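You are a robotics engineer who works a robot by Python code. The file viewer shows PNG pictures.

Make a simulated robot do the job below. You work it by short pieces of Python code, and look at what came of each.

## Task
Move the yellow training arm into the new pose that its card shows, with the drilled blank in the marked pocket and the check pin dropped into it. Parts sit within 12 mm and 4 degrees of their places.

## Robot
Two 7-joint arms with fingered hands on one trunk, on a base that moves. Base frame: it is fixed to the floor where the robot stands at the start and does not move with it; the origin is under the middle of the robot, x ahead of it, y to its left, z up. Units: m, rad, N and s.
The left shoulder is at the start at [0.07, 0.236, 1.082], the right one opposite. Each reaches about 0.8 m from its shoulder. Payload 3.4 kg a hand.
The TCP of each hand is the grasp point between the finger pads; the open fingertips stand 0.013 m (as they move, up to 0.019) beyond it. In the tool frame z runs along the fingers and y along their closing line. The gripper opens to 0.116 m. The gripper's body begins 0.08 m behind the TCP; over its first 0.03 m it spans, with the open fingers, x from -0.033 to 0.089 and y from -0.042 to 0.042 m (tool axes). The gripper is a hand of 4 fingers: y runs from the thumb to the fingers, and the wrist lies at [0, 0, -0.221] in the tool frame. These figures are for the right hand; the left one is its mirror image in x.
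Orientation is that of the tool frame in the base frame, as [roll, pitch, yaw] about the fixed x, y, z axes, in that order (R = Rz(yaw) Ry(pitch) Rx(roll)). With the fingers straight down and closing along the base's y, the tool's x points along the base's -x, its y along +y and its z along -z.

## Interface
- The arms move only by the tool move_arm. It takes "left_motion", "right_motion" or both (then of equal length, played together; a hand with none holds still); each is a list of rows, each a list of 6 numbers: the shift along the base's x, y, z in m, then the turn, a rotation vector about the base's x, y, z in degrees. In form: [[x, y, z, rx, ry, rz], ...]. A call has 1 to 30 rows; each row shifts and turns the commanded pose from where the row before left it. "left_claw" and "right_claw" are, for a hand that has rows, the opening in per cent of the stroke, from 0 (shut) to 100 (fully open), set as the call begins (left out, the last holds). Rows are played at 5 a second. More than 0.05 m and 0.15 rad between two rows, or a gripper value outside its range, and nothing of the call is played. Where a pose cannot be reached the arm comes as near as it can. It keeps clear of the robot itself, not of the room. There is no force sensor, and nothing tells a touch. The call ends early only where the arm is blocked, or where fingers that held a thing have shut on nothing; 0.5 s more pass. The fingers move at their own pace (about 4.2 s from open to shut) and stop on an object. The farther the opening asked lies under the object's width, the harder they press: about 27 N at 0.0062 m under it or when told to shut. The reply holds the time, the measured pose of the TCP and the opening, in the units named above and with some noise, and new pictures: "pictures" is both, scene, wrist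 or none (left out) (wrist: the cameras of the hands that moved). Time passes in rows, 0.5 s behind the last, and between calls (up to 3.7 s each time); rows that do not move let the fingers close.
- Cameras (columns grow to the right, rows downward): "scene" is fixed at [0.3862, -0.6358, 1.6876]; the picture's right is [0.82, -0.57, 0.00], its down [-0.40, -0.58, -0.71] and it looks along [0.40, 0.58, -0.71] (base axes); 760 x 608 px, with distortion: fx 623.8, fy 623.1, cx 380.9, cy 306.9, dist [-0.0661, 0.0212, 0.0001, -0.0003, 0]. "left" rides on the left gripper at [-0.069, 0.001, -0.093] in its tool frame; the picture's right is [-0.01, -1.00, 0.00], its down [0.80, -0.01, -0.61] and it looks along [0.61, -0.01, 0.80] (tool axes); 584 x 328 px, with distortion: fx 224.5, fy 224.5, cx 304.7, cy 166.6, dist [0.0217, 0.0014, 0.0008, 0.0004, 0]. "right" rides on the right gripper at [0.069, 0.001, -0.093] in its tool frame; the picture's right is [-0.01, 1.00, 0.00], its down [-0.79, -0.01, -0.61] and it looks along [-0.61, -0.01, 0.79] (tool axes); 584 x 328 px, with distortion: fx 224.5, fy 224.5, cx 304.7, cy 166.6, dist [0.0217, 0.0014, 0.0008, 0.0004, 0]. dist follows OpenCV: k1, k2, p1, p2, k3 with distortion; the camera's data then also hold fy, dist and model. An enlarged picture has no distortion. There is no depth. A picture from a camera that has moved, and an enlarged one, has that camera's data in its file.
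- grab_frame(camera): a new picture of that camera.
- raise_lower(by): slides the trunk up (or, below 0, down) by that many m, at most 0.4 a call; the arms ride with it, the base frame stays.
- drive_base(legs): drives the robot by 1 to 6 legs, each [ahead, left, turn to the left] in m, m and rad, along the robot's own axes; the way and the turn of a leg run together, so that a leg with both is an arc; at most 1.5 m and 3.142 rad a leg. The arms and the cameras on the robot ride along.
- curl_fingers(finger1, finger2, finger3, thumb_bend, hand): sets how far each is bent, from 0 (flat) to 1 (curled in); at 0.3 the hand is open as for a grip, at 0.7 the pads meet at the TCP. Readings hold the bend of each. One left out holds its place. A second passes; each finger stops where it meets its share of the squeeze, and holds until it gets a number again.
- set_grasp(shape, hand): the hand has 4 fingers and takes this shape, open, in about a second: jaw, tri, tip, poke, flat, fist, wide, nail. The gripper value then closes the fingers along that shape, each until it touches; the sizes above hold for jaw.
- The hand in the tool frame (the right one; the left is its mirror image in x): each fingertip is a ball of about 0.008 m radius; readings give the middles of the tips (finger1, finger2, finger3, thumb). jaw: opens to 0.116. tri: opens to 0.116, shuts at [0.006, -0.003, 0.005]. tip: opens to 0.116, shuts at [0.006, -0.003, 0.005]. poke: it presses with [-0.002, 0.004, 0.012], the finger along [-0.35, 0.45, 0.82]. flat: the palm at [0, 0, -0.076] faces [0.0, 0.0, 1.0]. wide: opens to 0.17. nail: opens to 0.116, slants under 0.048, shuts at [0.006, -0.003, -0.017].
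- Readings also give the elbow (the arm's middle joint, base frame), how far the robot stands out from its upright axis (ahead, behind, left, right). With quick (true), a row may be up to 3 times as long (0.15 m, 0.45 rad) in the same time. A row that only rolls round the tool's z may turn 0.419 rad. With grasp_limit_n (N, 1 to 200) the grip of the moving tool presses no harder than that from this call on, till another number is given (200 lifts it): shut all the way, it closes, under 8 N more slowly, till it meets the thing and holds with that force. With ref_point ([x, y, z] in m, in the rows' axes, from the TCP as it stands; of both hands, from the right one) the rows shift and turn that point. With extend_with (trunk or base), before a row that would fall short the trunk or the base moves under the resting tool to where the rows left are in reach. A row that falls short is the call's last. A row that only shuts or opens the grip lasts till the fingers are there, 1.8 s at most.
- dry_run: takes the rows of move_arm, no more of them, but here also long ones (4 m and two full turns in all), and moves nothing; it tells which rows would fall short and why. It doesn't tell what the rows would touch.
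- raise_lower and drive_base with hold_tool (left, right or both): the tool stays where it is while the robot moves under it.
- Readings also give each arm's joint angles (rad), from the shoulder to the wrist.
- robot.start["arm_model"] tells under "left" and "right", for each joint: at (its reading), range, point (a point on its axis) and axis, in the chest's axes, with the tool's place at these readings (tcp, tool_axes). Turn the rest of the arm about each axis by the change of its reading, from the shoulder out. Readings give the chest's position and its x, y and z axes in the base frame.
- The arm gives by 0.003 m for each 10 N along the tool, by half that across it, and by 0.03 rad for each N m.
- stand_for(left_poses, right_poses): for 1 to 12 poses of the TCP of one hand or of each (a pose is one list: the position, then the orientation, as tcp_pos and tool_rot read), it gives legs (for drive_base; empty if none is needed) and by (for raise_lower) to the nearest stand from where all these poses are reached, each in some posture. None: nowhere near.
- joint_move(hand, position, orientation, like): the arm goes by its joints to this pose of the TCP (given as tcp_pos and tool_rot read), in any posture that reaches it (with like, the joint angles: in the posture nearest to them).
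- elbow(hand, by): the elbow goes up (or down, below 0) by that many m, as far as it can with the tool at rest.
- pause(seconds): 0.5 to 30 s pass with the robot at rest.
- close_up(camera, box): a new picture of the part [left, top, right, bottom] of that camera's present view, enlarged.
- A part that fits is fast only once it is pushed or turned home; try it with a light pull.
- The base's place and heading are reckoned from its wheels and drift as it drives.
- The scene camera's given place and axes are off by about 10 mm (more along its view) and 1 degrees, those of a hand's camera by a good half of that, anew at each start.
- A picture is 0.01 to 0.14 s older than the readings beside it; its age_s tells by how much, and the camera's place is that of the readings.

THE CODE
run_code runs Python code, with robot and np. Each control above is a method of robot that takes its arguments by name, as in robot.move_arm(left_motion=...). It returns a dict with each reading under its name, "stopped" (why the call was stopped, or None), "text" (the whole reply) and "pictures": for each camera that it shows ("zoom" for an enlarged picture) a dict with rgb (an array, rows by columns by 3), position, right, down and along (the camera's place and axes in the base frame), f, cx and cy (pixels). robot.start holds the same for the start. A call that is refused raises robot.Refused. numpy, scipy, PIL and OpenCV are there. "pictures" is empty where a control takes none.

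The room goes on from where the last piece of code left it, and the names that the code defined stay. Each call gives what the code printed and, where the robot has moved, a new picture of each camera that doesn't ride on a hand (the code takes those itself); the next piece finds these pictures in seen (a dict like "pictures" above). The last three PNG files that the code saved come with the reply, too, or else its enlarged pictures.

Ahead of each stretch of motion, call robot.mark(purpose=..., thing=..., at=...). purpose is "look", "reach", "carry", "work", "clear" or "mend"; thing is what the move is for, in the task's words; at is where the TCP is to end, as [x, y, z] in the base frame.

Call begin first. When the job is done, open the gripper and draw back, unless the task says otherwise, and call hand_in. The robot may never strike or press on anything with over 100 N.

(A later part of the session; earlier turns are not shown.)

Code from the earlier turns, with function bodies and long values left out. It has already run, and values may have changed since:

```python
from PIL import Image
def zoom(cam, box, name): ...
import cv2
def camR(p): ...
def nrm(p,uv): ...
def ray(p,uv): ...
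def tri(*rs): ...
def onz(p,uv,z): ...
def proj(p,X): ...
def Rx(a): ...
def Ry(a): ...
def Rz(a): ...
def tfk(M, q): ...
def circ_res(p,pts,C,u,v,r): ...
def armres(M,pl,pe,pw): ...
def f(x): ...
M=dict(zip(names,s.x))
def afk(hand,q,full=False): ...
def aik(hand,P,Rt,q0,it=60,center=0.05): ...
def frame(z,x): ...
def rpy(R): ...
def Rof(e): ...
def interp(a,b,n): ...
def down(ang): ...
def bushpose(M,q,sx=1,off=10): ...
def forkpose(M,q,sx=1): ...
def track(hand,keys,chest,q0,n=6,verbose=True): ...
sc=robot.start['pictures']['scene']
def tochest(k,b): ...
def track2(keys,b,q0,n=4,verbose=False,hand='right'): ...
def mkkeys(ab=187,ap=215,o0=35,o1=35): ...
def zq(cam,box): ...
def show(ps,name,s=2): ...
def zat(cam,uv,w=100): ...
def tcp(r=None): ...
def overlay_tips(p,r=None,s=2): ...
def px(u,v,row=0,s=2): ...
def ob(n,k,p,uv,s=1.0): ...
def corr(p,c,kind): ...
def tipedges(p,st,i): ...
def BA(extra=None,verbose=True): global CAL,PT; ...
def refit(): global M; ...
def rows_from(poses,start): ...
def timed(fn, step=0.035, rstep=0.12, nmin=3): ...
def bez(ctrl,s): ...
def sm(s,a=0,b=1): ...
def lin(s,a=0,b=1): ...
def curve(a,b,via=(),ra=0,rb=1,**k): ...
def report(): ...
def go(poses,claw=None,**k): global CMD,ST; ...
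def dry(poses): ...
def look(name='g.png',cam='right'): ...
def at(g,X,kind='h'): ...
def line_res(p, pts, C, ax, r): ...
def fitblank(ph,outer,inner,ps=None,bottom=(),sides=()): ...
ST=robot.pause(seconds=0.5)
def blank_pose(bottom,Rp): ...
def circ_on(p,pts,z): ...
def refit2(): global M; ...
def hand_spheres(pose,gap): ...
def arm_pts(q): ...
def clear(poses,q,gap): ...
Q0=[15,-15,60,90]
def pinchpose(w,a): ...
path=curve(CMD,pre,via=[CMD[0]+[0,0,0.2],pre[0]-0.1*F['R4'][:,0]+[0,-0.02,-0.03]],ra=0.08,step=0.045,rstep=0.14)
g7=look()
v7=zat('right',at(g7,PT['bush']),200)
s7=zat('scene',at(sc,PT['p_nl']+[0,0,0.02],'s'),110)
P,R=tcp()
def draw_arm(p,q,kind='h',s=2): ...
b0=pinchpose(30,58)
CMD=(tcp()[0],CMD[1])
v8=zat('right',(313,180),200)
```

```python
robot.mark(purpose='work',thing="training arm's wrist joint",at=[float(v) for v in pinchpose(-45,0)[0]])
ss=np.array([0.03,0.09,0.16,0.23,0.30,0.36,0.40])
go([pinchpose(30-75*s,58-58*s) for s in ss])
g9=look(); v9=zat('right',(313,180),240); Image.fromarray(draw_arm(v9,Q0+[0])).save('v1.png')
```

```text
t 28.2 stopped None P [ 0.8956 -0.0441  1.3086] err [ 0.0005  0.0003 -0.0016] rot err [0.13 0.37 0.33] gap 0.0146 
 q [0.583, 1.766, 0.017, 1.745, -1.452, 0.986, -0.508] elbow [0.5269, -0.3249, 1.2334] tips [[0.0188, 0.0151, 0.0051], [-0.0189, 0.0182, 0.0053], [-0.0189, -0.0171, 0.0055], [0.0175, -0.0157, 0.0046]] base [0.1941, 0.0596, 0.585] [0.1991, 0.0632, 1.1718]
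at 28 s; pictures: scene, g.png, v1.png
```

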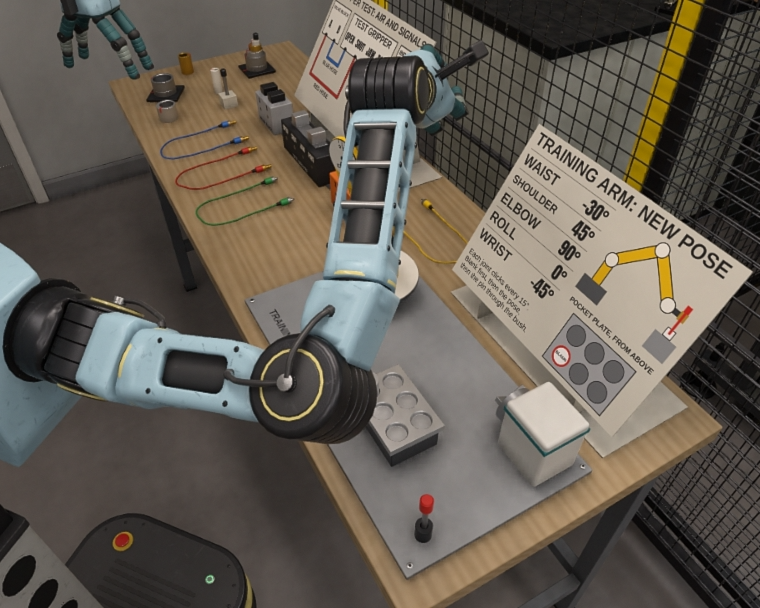

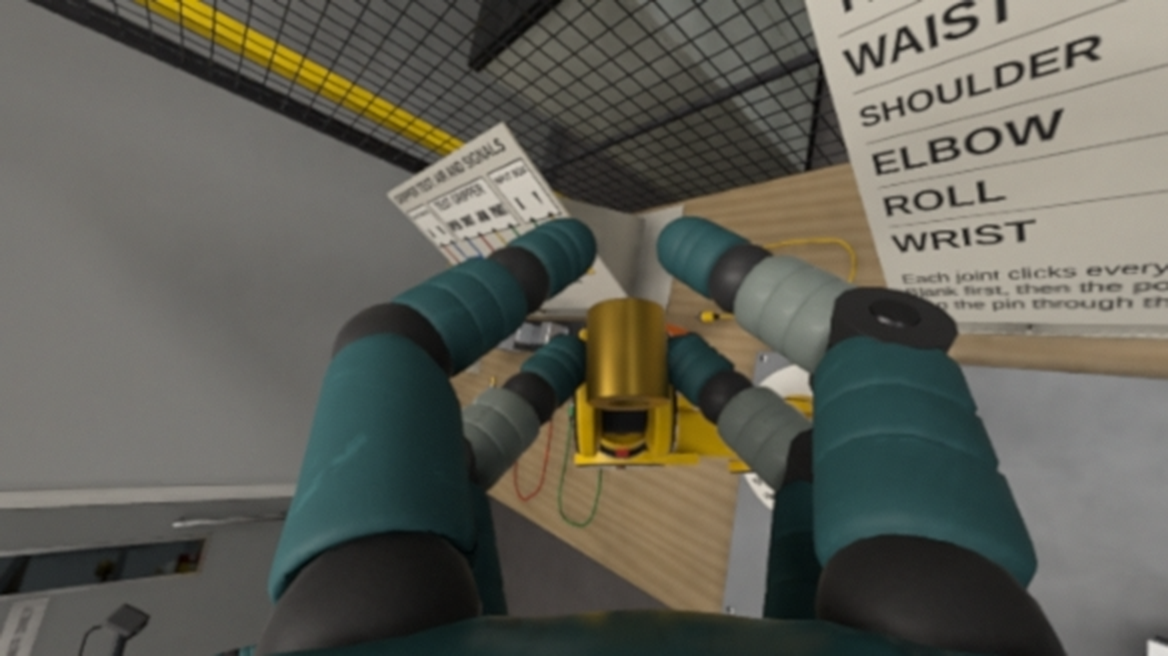

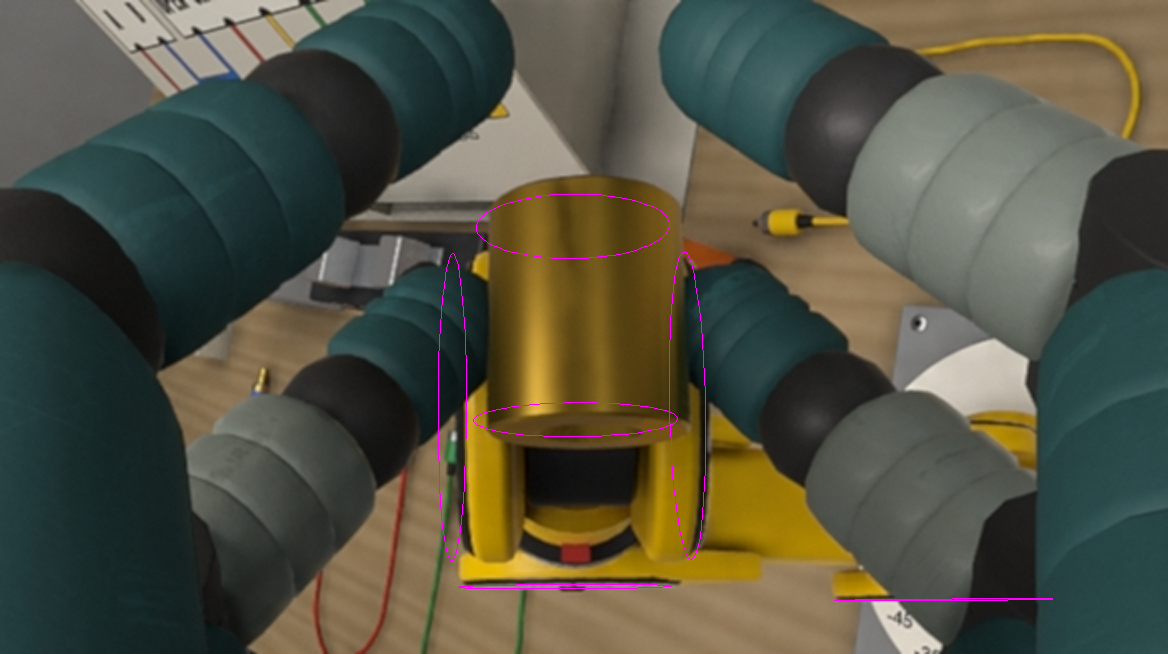

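```python
ss=np.array([0.43,0.49,0.56,0.63,0.70,0.77,0.84,0.91,0.97,1.0])
go([pinchpose(30-75*s,58-58*s) for s in ss])
g10=look(); v10=zat('right',(313,190),240); Image.fromarray(draw_arm(v10,Q0+[-45])).save('v1.png')
```

```text
t 30.8 stopped None P [ 0.8448 -0.0412  1.2963] err [ 0.0011  0.0003 -0.0033] rot err [0.08 0.35 0.13] gap 0.0143 
 q [0.986, 1.92, -0.552, 2.382, -2.567, 1.038, 0.593] elbow [0.4838, -0.3422, 1.2357] tips [[0.0188, 0.0151, 0.0051], [-0.0189, 0.0168, 0.0051], [-0.0189, -0.0171, 0.0055], [0.0175, -0.0157, 0.0046]] base [0.1941, 0.0597, 0.585] [0.1997, 0.0638, 1.172]
at 31 s; pictures: scene, g.png, v1.png
```

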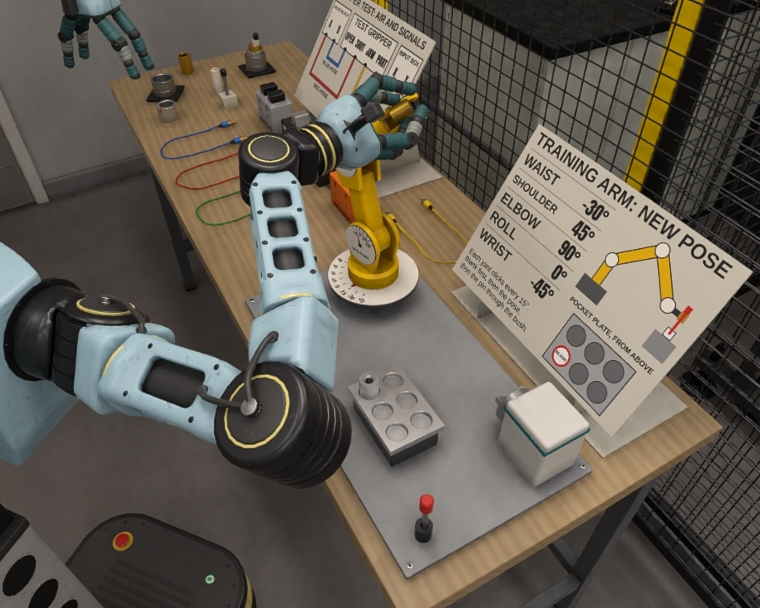

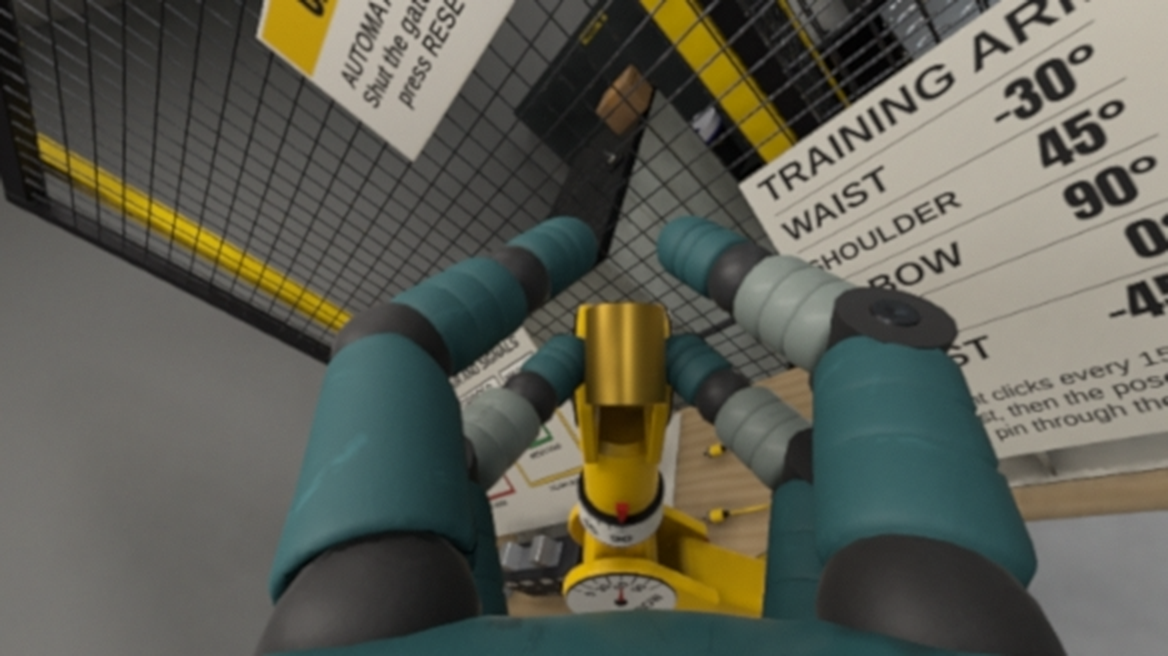

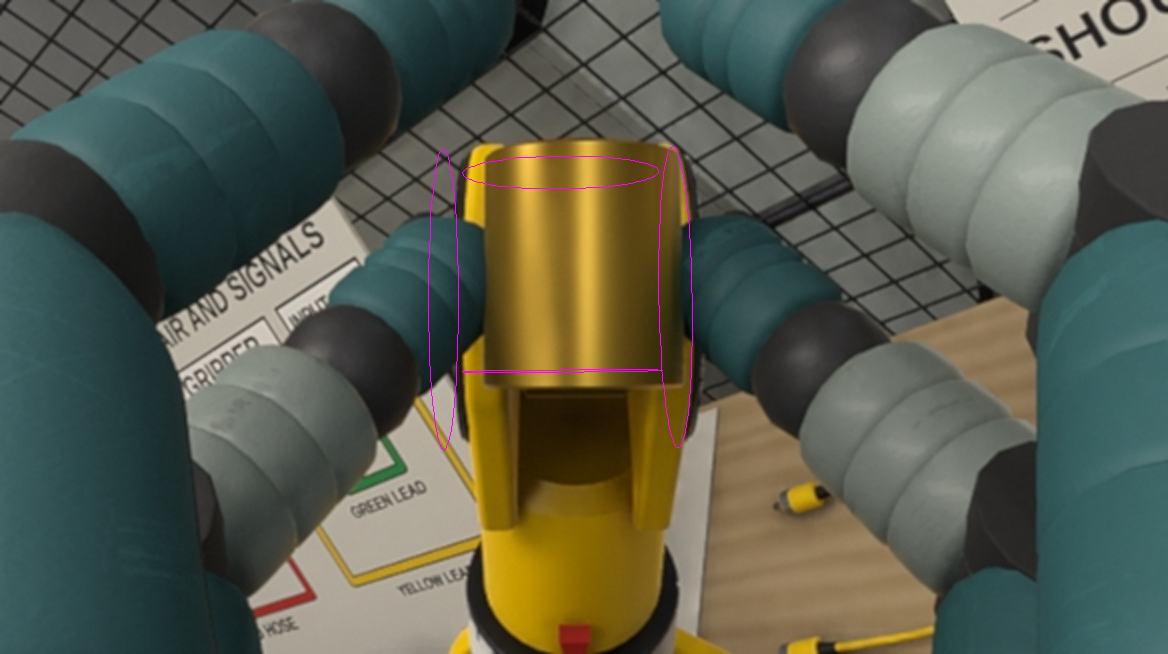

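```python
def forkpose(M,q):
    F=tfk(M,q); R=frame(F['R3'][:,0],F['R3'][:,2]); return (F['W']-0.004*F['R3'][:,2]-0.004*F['R3'][:,0],R)
QA=Q0+[-45]; f0=forkpose(M,QA)
robot.mark(purpose='reach',thing="training arm's wrist fork",at=[float(v) for v in f0[0]])
go([CMD],claw=44)
CMD=(tcp()[0],CMD[1])
ps=curve(CMD,f0,step=0.02); print(clear(ps,QA,0.052))
go(ps,claw=50)
g11=look(); v11=zat('right',(313,190),260); Image.fromarray(draw_arm(v11,QA)).save('v1.png')
s11=zat('scene',(390,135),140); Image.fromarray(draw_arm(s11,QA,'s',1)).save('s.png')
```

```text
t 32.3 stopped None P [ 0.8412 -0.0423  1.2976] err [-0.0025 -0.0008 -0.002 ] rot err [0.01 0.46 0.23] gap 0.0504 
 q [0.988, 1.923, -0.55, 2.381, -2.559, 1.035, 0.588] elbow [0.4841, -0.3446, 1.2352] tips [[0.0193, 0.0331, 0.0043], [-0.0186, 0.0328, 0.0051], [-0.0195, -0.0331, 0.0044], [0.0176, -0.0338, 0.0046]] base [0.1941, 0.0596, 0.585] [0.1987, 0.0629, 1.1728]
[10  8  5  5  6  6]
t 33.9 stopped None P [0.8777 0.0073 1.2545] err [ 0.0022 -0.0001 -0.0015] rot err [0.05 0.55 0.27] gap 0.0575 
 q [0.845, 1.557, -0.522, 2.293, -2.827, 1.201, 0.52] elbow [0.5592, -0.3059, 1.1764] tips [[0.0185, 0.0365, 0.0053], [-0.0188, 0.0372, 0.0035], [-0.0184, -0.037, 0.0039], [0.0182, -0.0374, 0.0047]] base [0.1941, 0.0596, 0.585] [0.199, 0.0651, 1.1722]
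at 34 s; pictures: scene, g.png, v1.png, s.png
```

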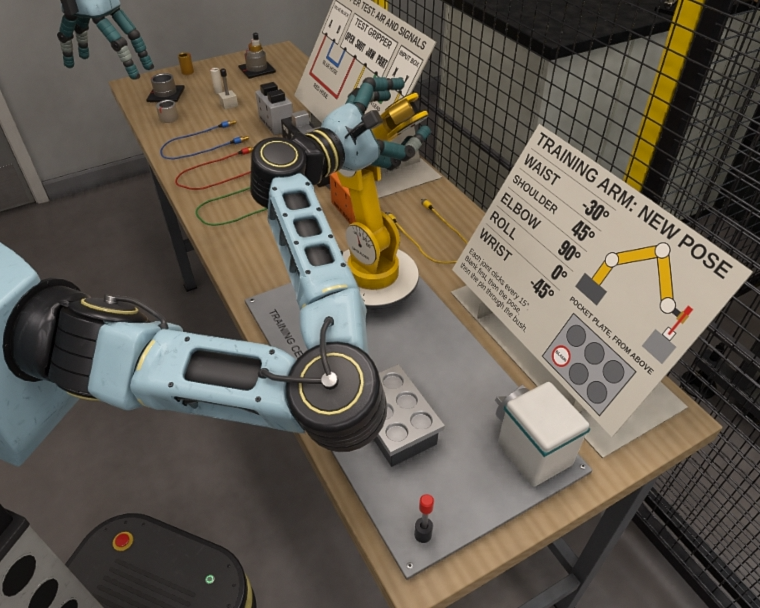

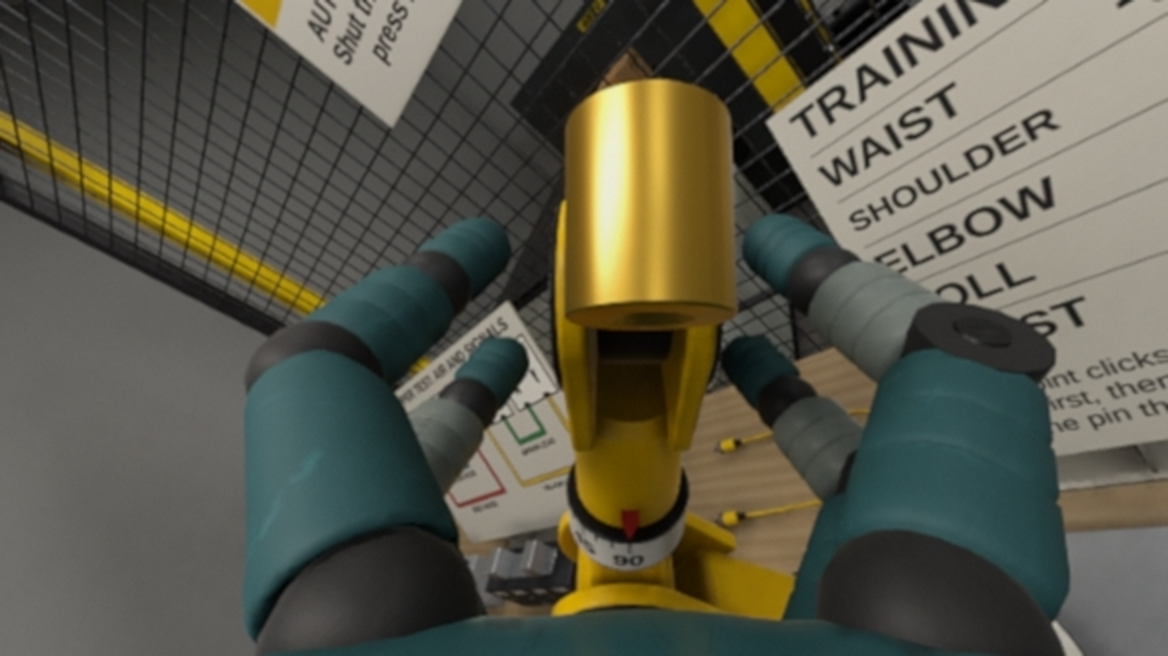

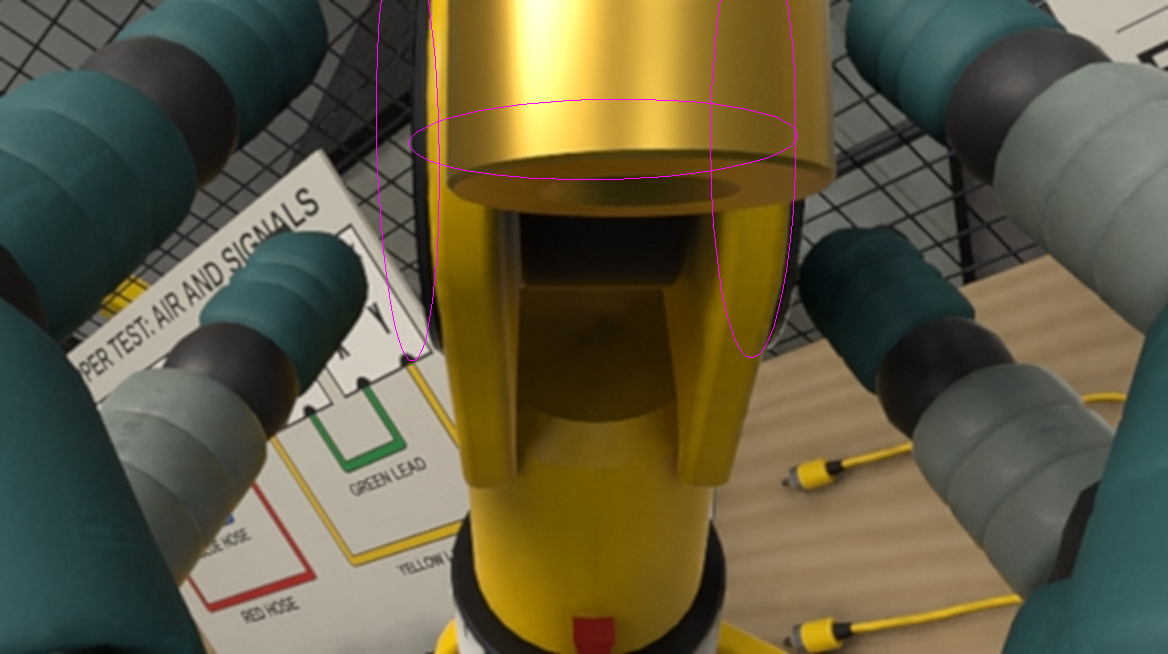

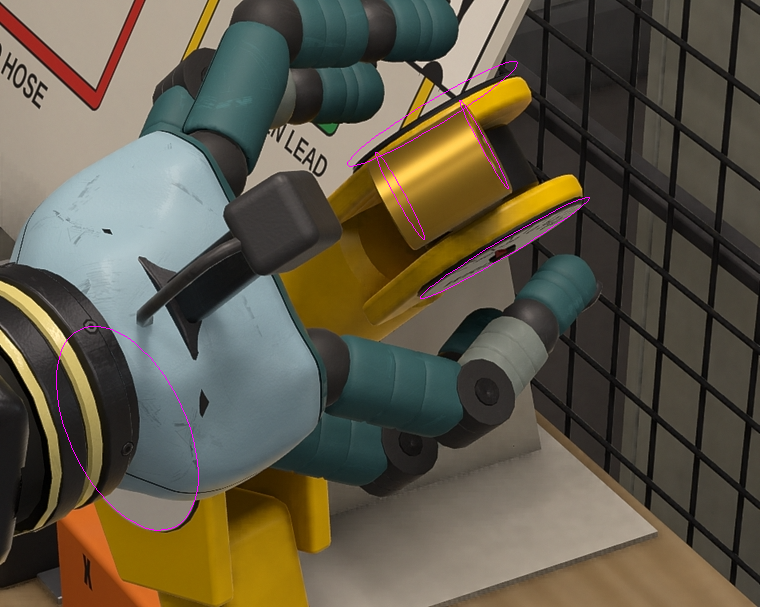

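```python
P,R=tcp(); CMD=(P,CMD[1])
tg=(P+R@np.array([0,0.0028,-0.0015]),CMD[1])
go([tg,tg,tg,tg,tg],claw=22,grasp_limit_n=200)
g12=look(); s12=zat('scene',(390,135),140); Image.fromarray(draw_arm(s12,QA,'s',1)).save('s.png')
off0=tcp()[0]-f0[0]; print('offset',off0)
def qs(s): return [15-45*float(lin(s,0.25,1.0))**1.15,-15+60*s,60+30*s,90-90*float(lin(s,0,0.8)),-45]
def fpath(s):
    p,R=forkpose(M,qs(s)); return (p+(tg[0]-f0[0])*(1-s),R)
for s in np.linspace(0,1,9): print(np.round(qs(s),1),fpath(s)[0],'robot wrist',fpath(s)[0]-0.221*fpath(s)[1][:,2],'cam',fpath(s)[0]+fpath(s)[1]@[0.089,0,-0.093])
dry([fpath(s) for s in np.linspace(0,1,25)[1:]])
```

```text
t 35.0 stopped None P [0.8771 0.0058 1.2542] err [0.0006 0.0007 0.0017] rot err [0.1  0.6  0.17] gap 0.0324 
 q [0.84, 1.576, -0.524, 2.3, -2.822, 1.19, 0.536] elbow [0.5568, -0.3078, 1.1818] tips [[0.0196, 0.0223, 0.0045], [-0.0191, 0.022, 0.004], [-0.0186, -0.0213, 0.0038], [0.0184, -0.0222, 0.0031]] base [0.1941, 0.0597, 0.585] [0.1993, 0.0652, 1.1722]
offset [ 0.0016 -0.0016 -0.0018]
[ 15. -15.  60.  90. -45.] [0.8765 0.0051 1.2525] robot wrist [ 0.658  -0.0281  1.2525] cam [ 0.794  -0.0711  1.3155]
[ 15.   -7.5  63.8  75.9 -45. ] [ 0.8824 -0.0336  1.2342] robot wrist [ 0.666  -0.0363  1.2789] cam [ 0.8025 -0.1079  1.3025]
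[ 15.    0.   67.5  61.9 -45. ] [ 0.8879 -0.068   1.21  ] robot wrist [ 0.6892 -0.0579  1.3063] cam [ 0.8167 -0.145   1.2846]
[  9.3   7.5  71.2  47.8 -45. ] [ 0.8756 -0.0987  1.1807] robot wrist [ 0.7106 -0.0781  1.3263] cam [ 0.8106 -0.1772  1.2593]
[  2.3  15.   75.   33.8 -45. ] [ 0.8534 -0.122   1.1473] robot wrist [ 0.7309 -0.1132  1.3311] cam [ 0.7955 -0.2071  1.2246]
[ -5.3  22.5  78.8  19.7 -45. ] [ 0.8248 -0.1352  1.1109] robot wrist [ 0.7437 -0.16    1.315 ] cam [ 0.7731 -0.2311  1.1795]
[-13.2  30.   82.5   5.6 -45. ] [ 0.7933 -0.1372  1.0728] robot wrist [ 0.7447 -0.2092  1.276 ] cam [ 0.7453 -0.245   1.1243]
[-21.5  37.5  86.2   0.  -45. ] [ 0.762  -0.1272  1.0343] robot wrist [ 0.7047 -0.2358  1.218 ] cam [ 0.7033 -0.2384  1.0622]
[-30.  45.  90.   0. -45.] [ 0.7348 -0.1064  0.9967] robot wrist [ 0.6422 -0.2323  1.153 ] cam [ 0.6585 -0.2101  0.9996]
every row is in reach
right fingertips at the last pose, as now bent (base frame): [[0.71, -0.101, 0.982], [0.726, -0.08, 1.009], [0.761, -0.106, 1.009], [0.745, -0.127, 0.983]]
at 35 s; pictures: scene, g.png, s.png
```

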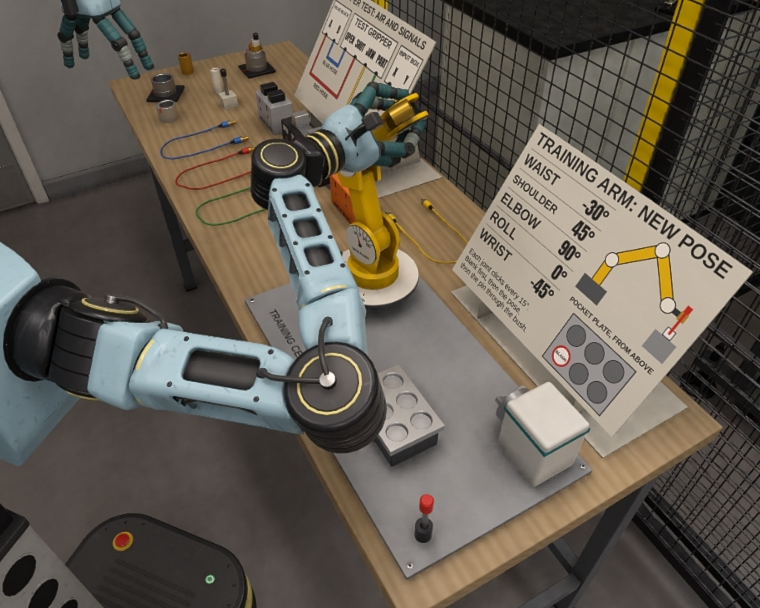

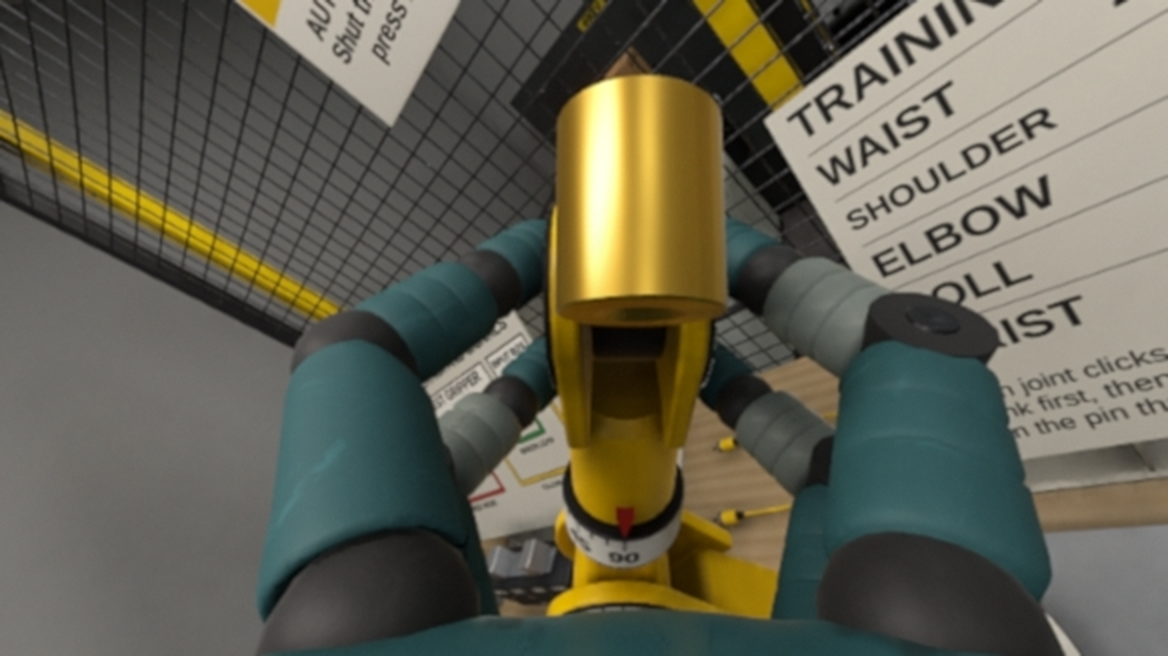

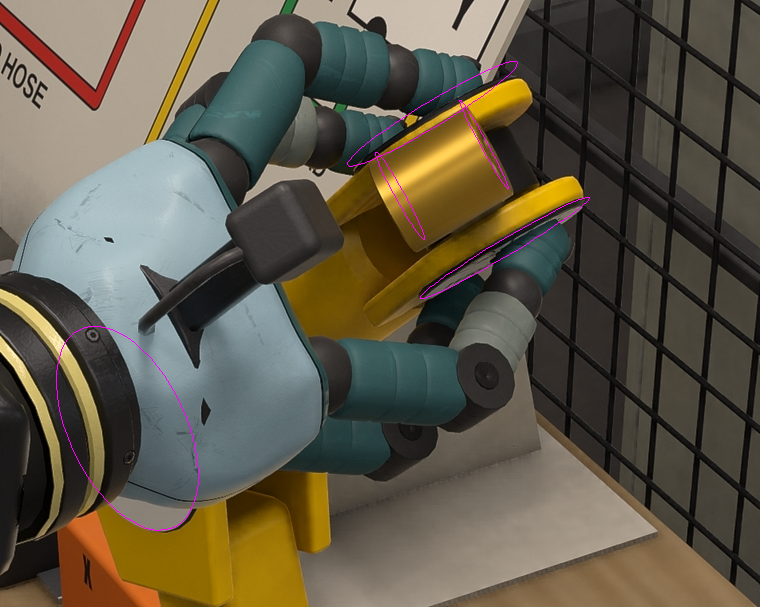

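```python
def qs(s): return [15-45*float(lin(s,0.25,1.0))**1.15,-15+60*s,60+30*s,90-90*float(lin(s,0,0.75)),-45]
robot.mark(purpose='work',thing="training arm's waist, shoulder, elbow and roll",at=[float(v) for v in fpath(1)[0]])
ss=np.array([0.012,0.04,0.08,0.12,0.16,0.2,0.233,0.25])
go([fpath(s) for s in ss],claw=10)
g13=robot.grab_frame(camera='right')['pictures']['right']; Image.fromarray(draw_arm(g13,qs(0.25))).save('g.png')
s13=zat('scene',(400,190),280); Image.fromarray(draw_arm(s13,qs(0.25),'s',1)).save('s.png')
```

```text
t 37.2 stopped None P [ 0.8878 -0.066   1.2105] err [-0.0002  0.0019  0.0004] rot err [0.45 0.32 0.59] gap 0.0326 
 q [0.929, 1.497, -0.415, 2.101, -2.342, 1.545, 0.588] elbow [0.5668, -0.2984, 1.1742] tips [[0.0192, 0.0237, 0.0033], [-0.0191, 0.022, 0.004], [-0.0186, -0.0213, 0.0038], [0.0189, -0.0214, 0.003]] base [0.1941, 0.0597, 0.585] [0.1993, 0.0648, 1.1721]
at 37 s; pictures: scene, g.png, s.png
```

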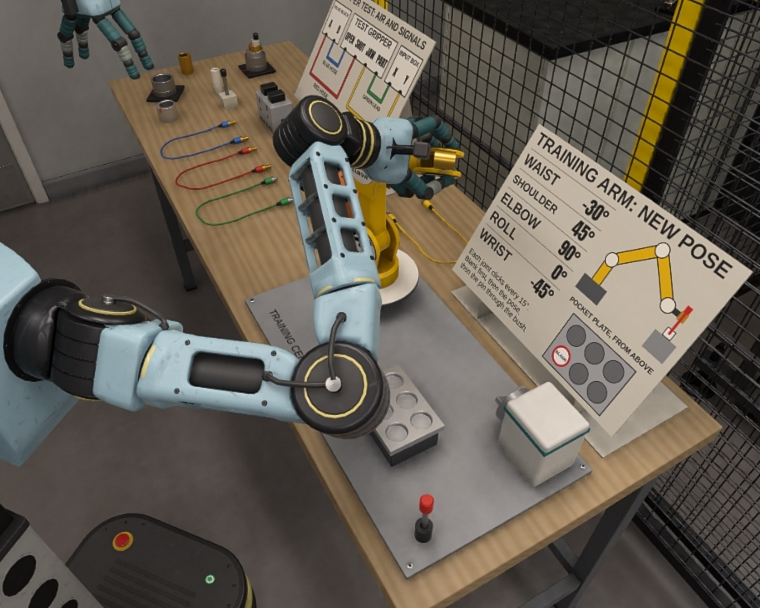

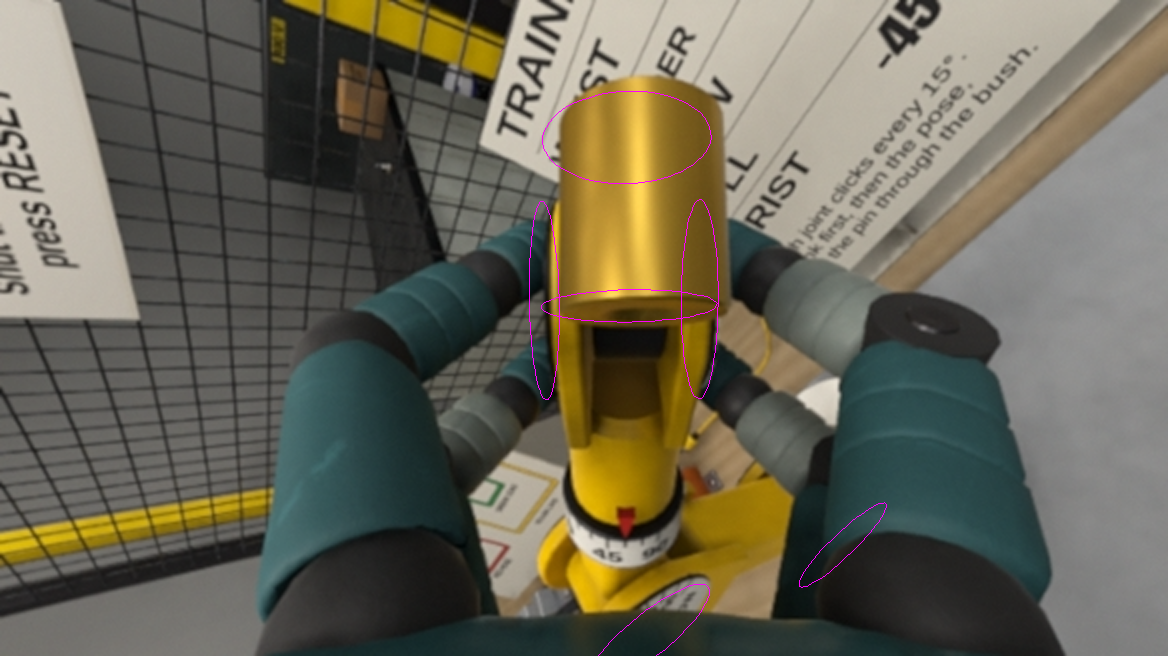

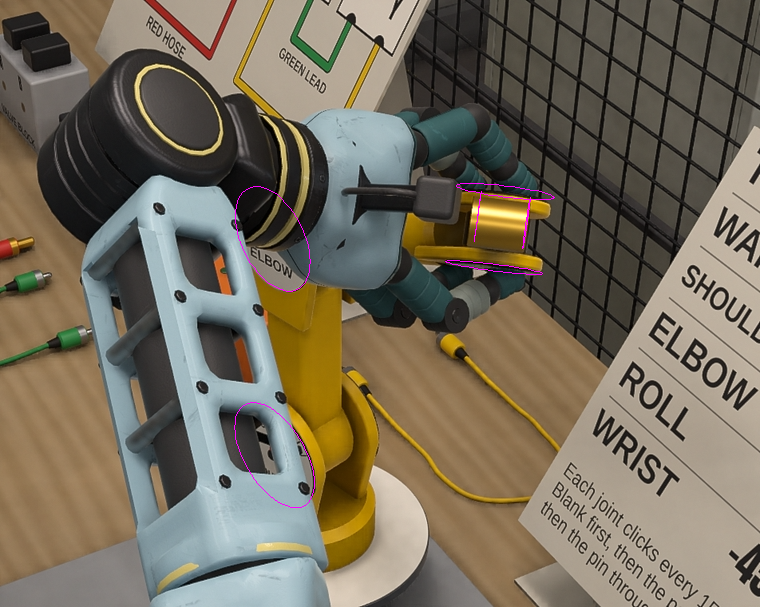

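```python
w=np.ones(22); w[0]=0.35; w[1]=0.75; w[-1]=0.25; w[-2]=0.5; w[-3]=0.8
ss=0.25+0.75*np.cumsum(w)/w.sum()
go([fpath(s) for s in ss])
QG=[-30,45,90,0,-45]
g14=robot.grab_frame(camera='right')['pictures']['right']; Image.fromarray(draw_arm(g14,QG)).save('g.png')
s14=zat('scene',(375,290),220); Image.fromarray(draw_arm(s14,QG,'s',1)).save('s.png')
v14=zat('right',(313,265),110); show([v14],'v1.png')
```

```text
t 42.0 stopped None P [ 0.7348 -0.1073  0.9979] err [-0.     -0.0009  0.0012] rot err [ 0.46 -0.31 -0.3 ] gap 0.0322 
 q [1.18, 2.344, -1.443, 2.306, -0.962, 0.576, 0.855] elbow [0.371, -0.3617, 1.2361] tips [[0.0189, 0.0222, 0.004], [-0.0191, 0.022, 0.004], [-0.0186, -0.0213, 0.0038], [0.0181, -0.0222, 0.0038]] base [0.1941, 0.0596, 0.585] [0.199, 0.0648, 1.172]
at 42 s; pictures: scene, g.png, s.png, v1.png
```

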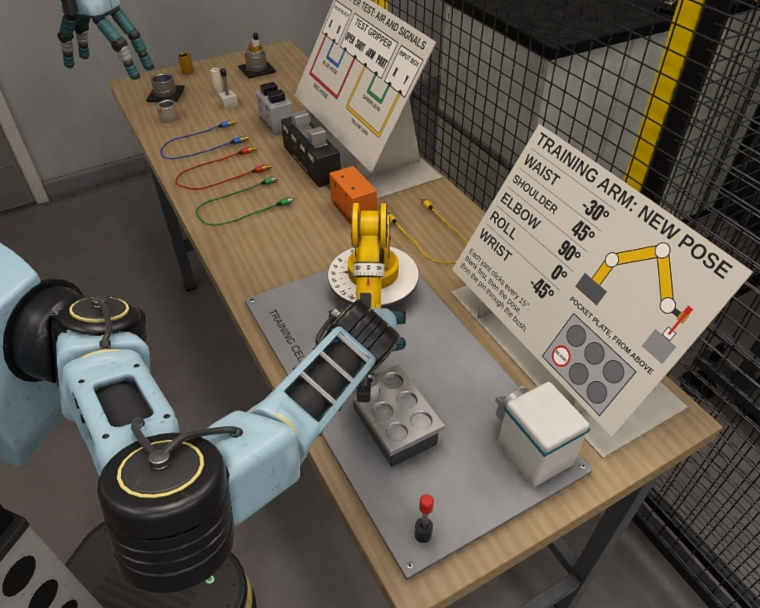

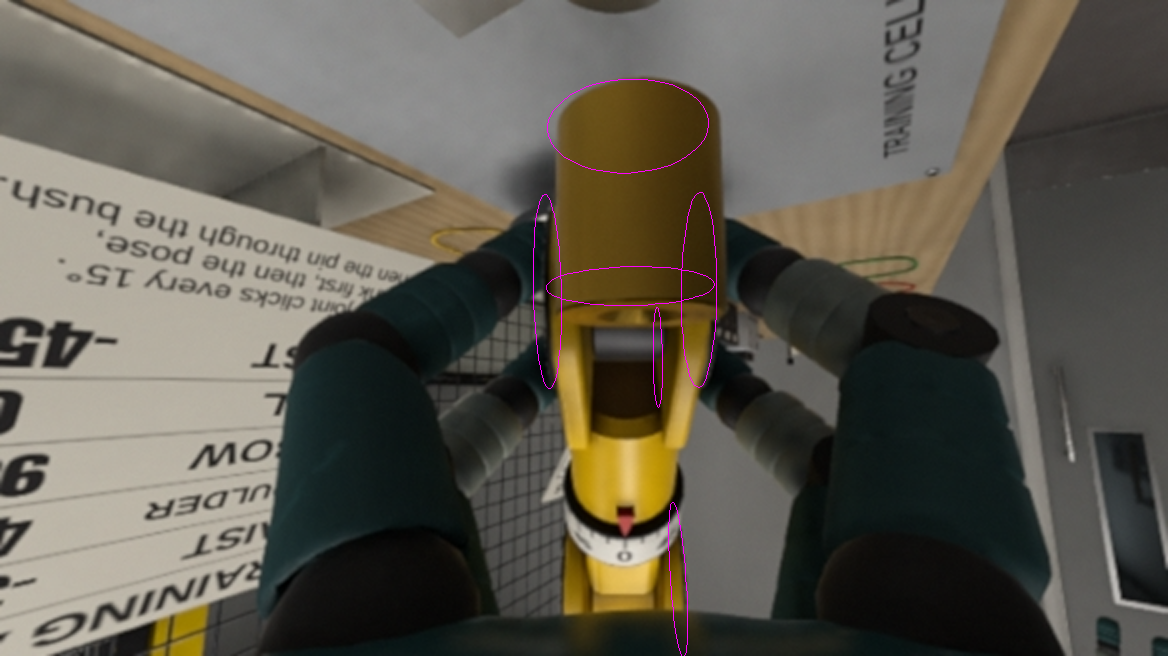

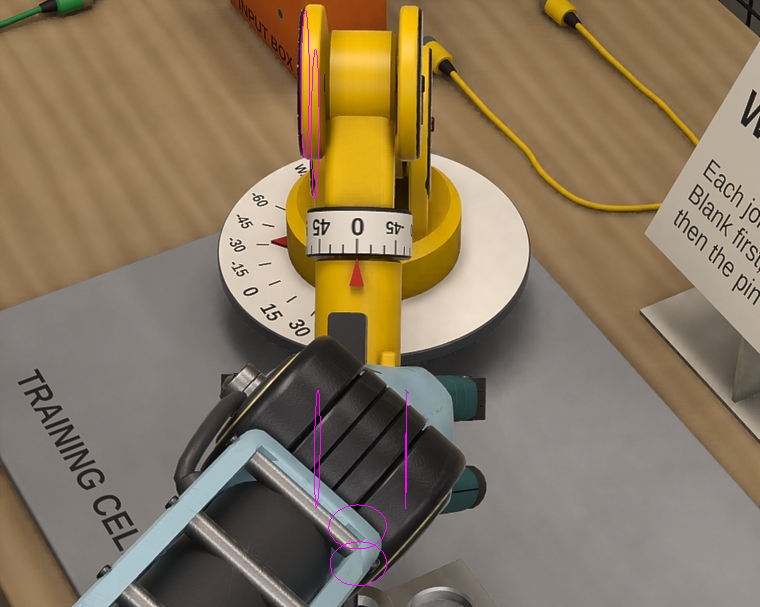

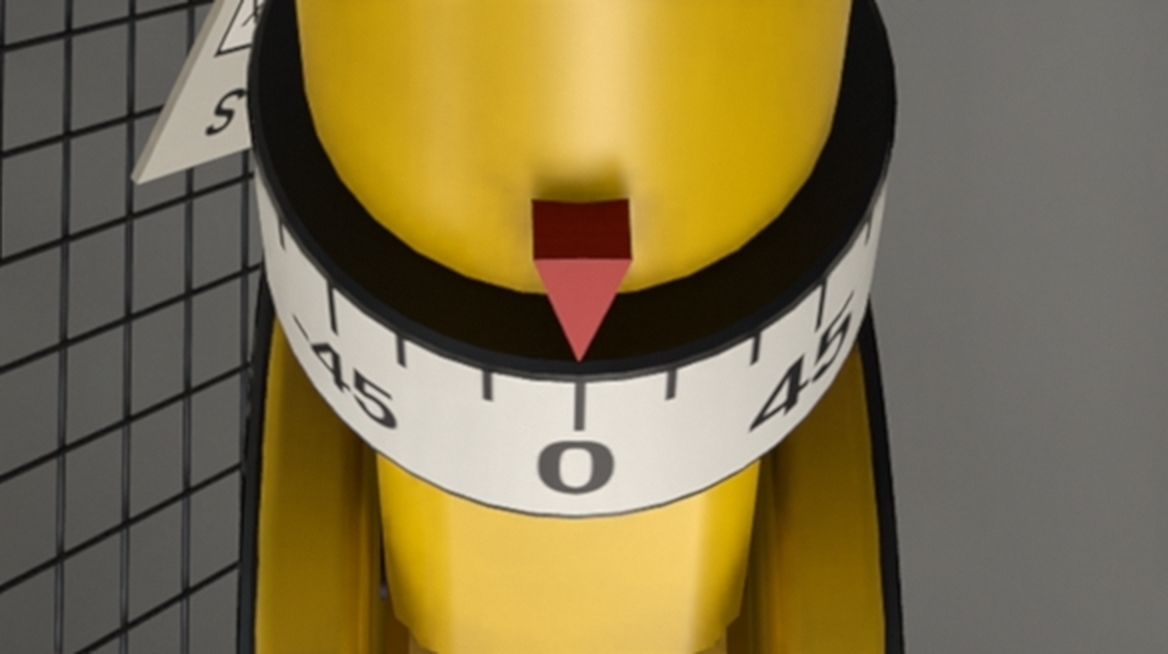

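```python
va=zq('right',[230,0,390,90]); vb=zq('right',[230,100,390,190])
def drawc(im,p,C,r,s=2,col=(255,0,255),R=np.eye(3)):
    a=np.linspace(0,2*np.pi,60); uv=proj(p,C+r*(np.outer(np.cos(a),R[:,0])+np.outer(np.sin(a),R[:,1]))); cv2.polylines(im,[((uv+0.5)*s-0.5).round().astype(np.int32)],True,col,1)
ims=[]
for p in (va,vb):
    im=cv2.resize(p['rgb'],None,fx=2,fy=2,interpolation=cv2.INTER_CUBIC); pc=corr(p,CAL,'h')
    drawc(im,pc,PT['p_nl']+[0,0,0.0297],0.01476); B=tfk(M,QG)['B']
    drawc(im,pc,B+[0,0,0.014],0.012); drawc(im,pc,B-[0,0,0.014],0.012); drawc(im,pc,PT['c_fl'],0.001); ims.append(im)
Image.fromarray(np.vstack(ims)).save('v1.png')
sa=zat('scene',(358,275),80); show([sa],'s.png',1)
gl2=look('gl.png','left')
```

```text
at 42 s; pictures: v1.png, s.png, gl.png
```

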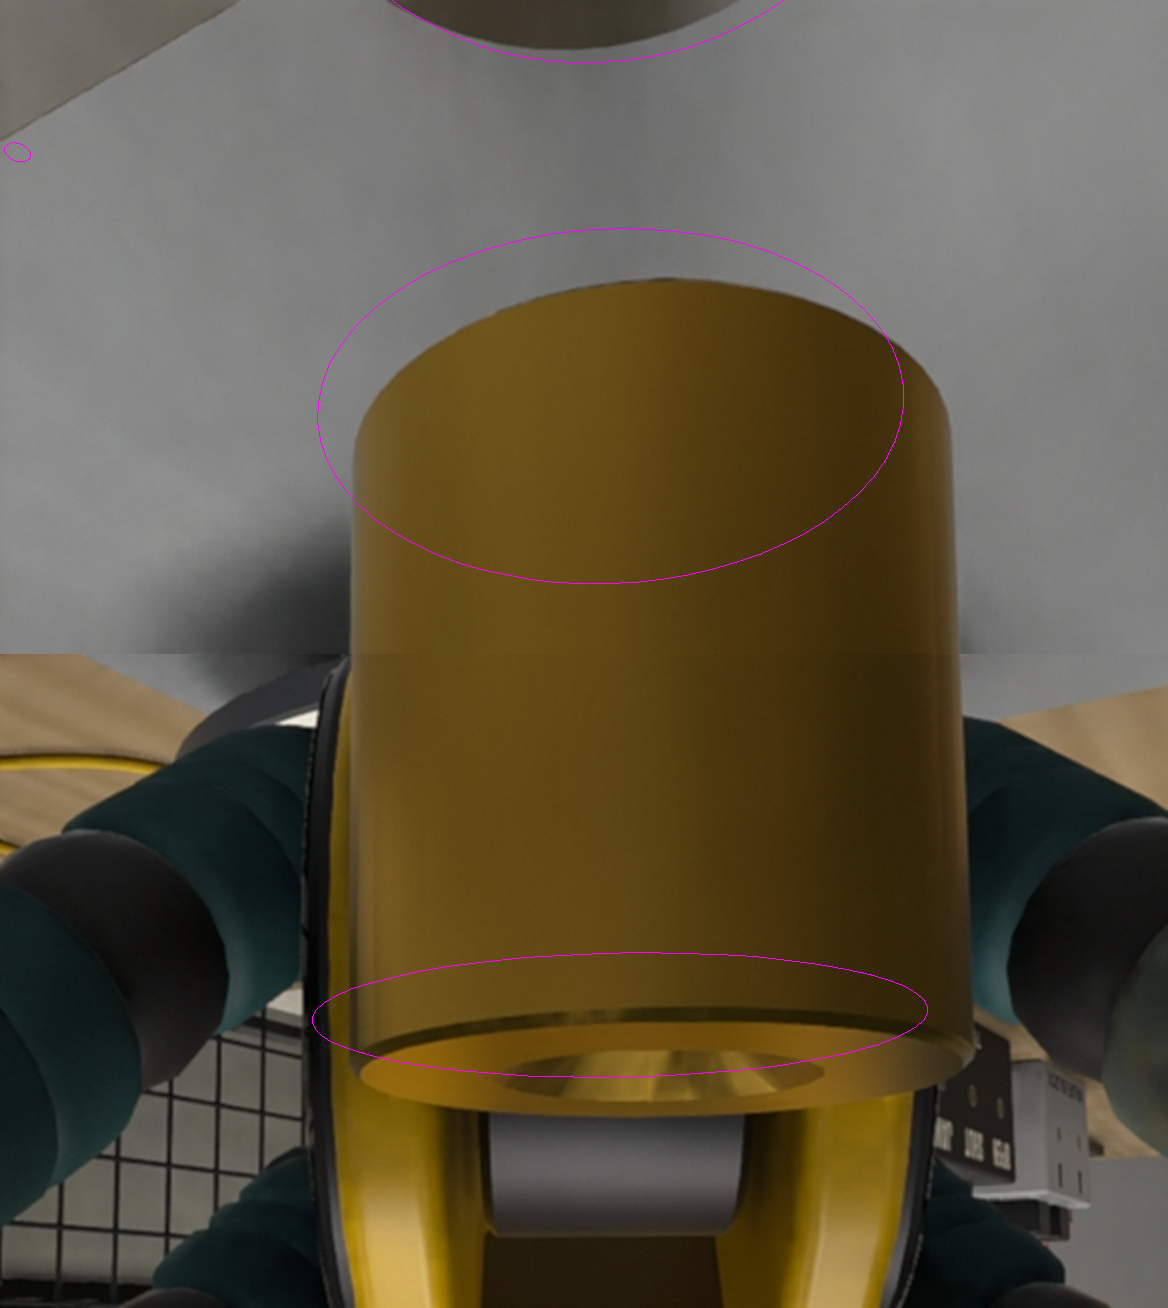

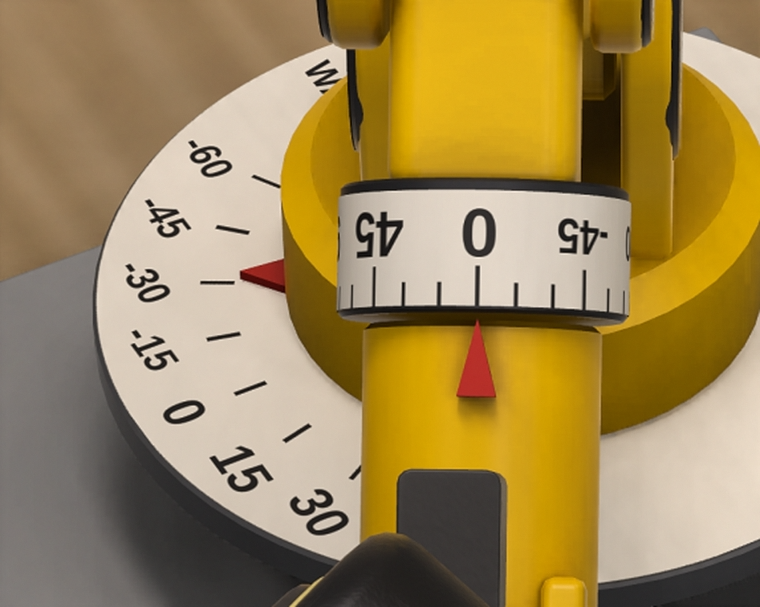

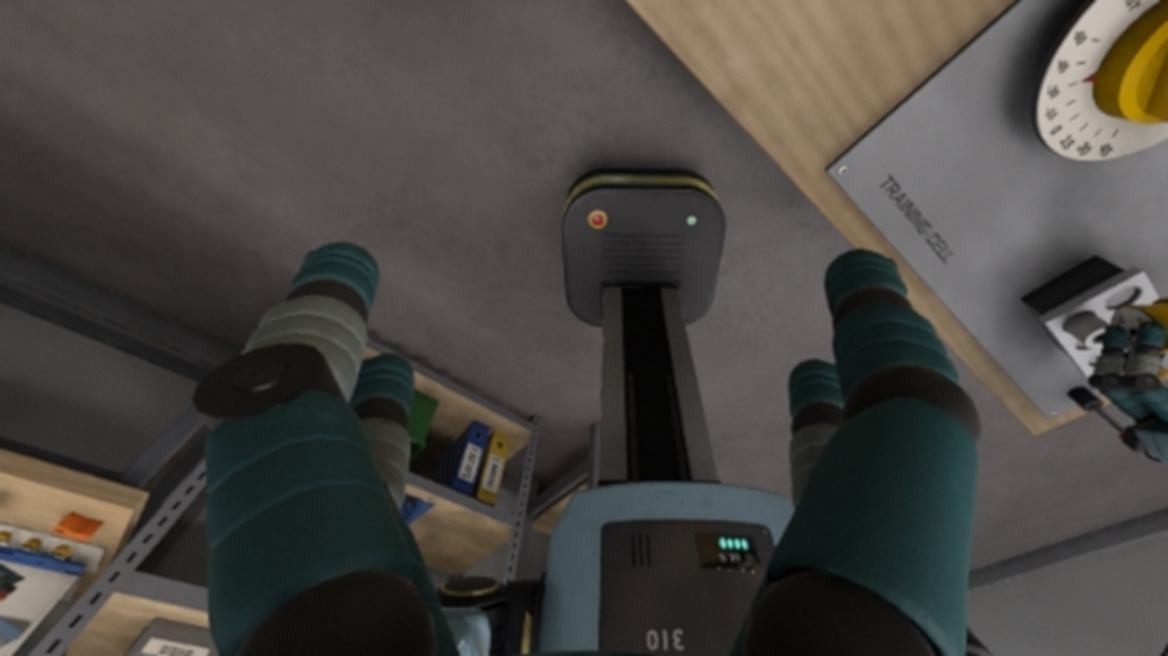

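```python
pc=corr(sa,CAL,'s'); F=tfk(M,QG)
def lateral(p,uv,X,ax):
    o,d=ray(p,uv); Y=o+d*((X-o)@d); return (Y-X)@ax
print('collar',lateral(pc,(484.5,255),F['E']+0.06*F['R2'][:,2],F['R0'][:,1]),'tube',lateral(pc,(480.5,480),F['E']+0.1*F['R2'][:,2],F['R0'][:,1]))
print('blank',lateral(corr(s7,CAL,'s'),(381.5,275),PT['p_nl']+[0,0,0.03],F['R0'][:,1]), 'model bush',(F['B']-PT['p_nl'])@F['R0'][:,1])
print('dial',lateral(corr(s14,CAL,'s'),(374,255),np.array([M['bx'],M['by'],0.907]),F['R0'][:,1]))
print(tcp()[1][:,1],F['R0'][:,1])
```

```text
collar -0.0017234827834120758 tube -0.001967167130981457
blank 0.0003352380472098967 model bush -0.00011853224046401785
dial -0.00046843150140898573
[-0.8022  0.597   0.0004] [ 0.8053 -0.5928  0.    ]
at 42 s; pictures: none, as the robot has not moved
```

```python
tg=(CMD[0]+0.002*F['R0'][:,1]+[0,0,-0.0013],CMD[1])
go([tg])
robot.mark(purpose='clear',thing="training arm's wrist fork",at=[float(v) for v in CMD[0]])
go([CMD],claw=43)
Rpin=down(192)
def pinpose(z,xy=None): 
    xy=PT['pintop'][:2] if xy is None else xy
    return (np.array([*xy,z])-Rpin@np.array([0.019,0,0]),Rpin)
pre=pinpose(1.01)
ps=curve(CMD,pre,via=[CMD[0]-0.1*CMD[1][:,2]+[0,0,0.02],pre[0]+[0.01,0.03,0.06]],ra=0.15,step=0.035)
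print(len(ps),clear(ps,QG,0.05))
dry(ps+[pinpose(0.955),pinpose(1.02),pinpose(1.11,PT['p_nl'][:2]),pinpose(1.03,PT['p_nl'][:2])])
sa2=zat('scene',(358,275),80); pc=corr(sa2,CAL,'s'); show([sa2],'s.png',1)
va=zq('right',[230,0,390,90]); vb=zq('right',[230,100,390,190]); ims=[]
for p in (va,vb):
    im=cv2.resize(p['rgb'],None,fx=2,fy=2,interpolation=cv2.INTER_CUBIC); pc=corr(p,CAL,'h')
    drawc(im,pc,PT['p_nl']+[0,0,0.0297],0.01476); B=tfk(M,QG)['B']
    drawc(im,pc,B+[0,0,0.014],0.012); drawc(im,pc,B-[0,0,0.014],0.012); ims.append(im)
Image.fromarray(np.vstack(ims)).save('v1.png')
```

```text
t 42.5 stopped None P [ 0.7347 -0.1061  0.9974] err [-0.0017  0.0015  0.002 ] rot err [ 0.41 -0.27 -0.18] gap 0.0322 
 q [1.182, 2.339, -1.449, 2.299, -0.958, 0.579, 0.848] elbow [0.3749, -0.3601, 1.239] tips [[0.0189, 0.0222, 0.004], [-0.0191, 0.022, 0.004], [-0.0186, -0.0213, 0.0038], [0.0181, -0.0222, 0.0038]] base [0.1941, 0.0597, 0.585] [0.1985, 0.0652, 1.172]
t 43.8 stopped None P [ 0.7345 -0.1077  0.9969] err [-0.0019 -0.0001  0.0015] rot err [ 0.31 -0.31  0.07] gap 0.0502 
 q [1.182, 2.337, -1.447, 2.295, -0.962, 0.581, 0.848] elbow [0.3742, -0.3617, 1.2408] tips [[0.0193, 0.0327, 0.0036], [-0.0193, 0.0332, 0.0038], [-0.0191, -0.0329, 0.0041], [0.0192, -0.0324, 0.0049]] base [0.1941, 0.0596, 0.585] [0.1974, 0.0631, 1.1719]
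12 [  2  10  18  37  57  71  88 105 120 126 127 127]
every row is in reach
right fingertips at the last pose, as now bent (base frame): [[0.695, -0.118, 1.027], [0.732, -0.11, 1.028], [0.746, -0.174, 1.028], [0.709, -0.182, 1.027]]
at 44 s; pictures: scene, s.png, v1.png
```

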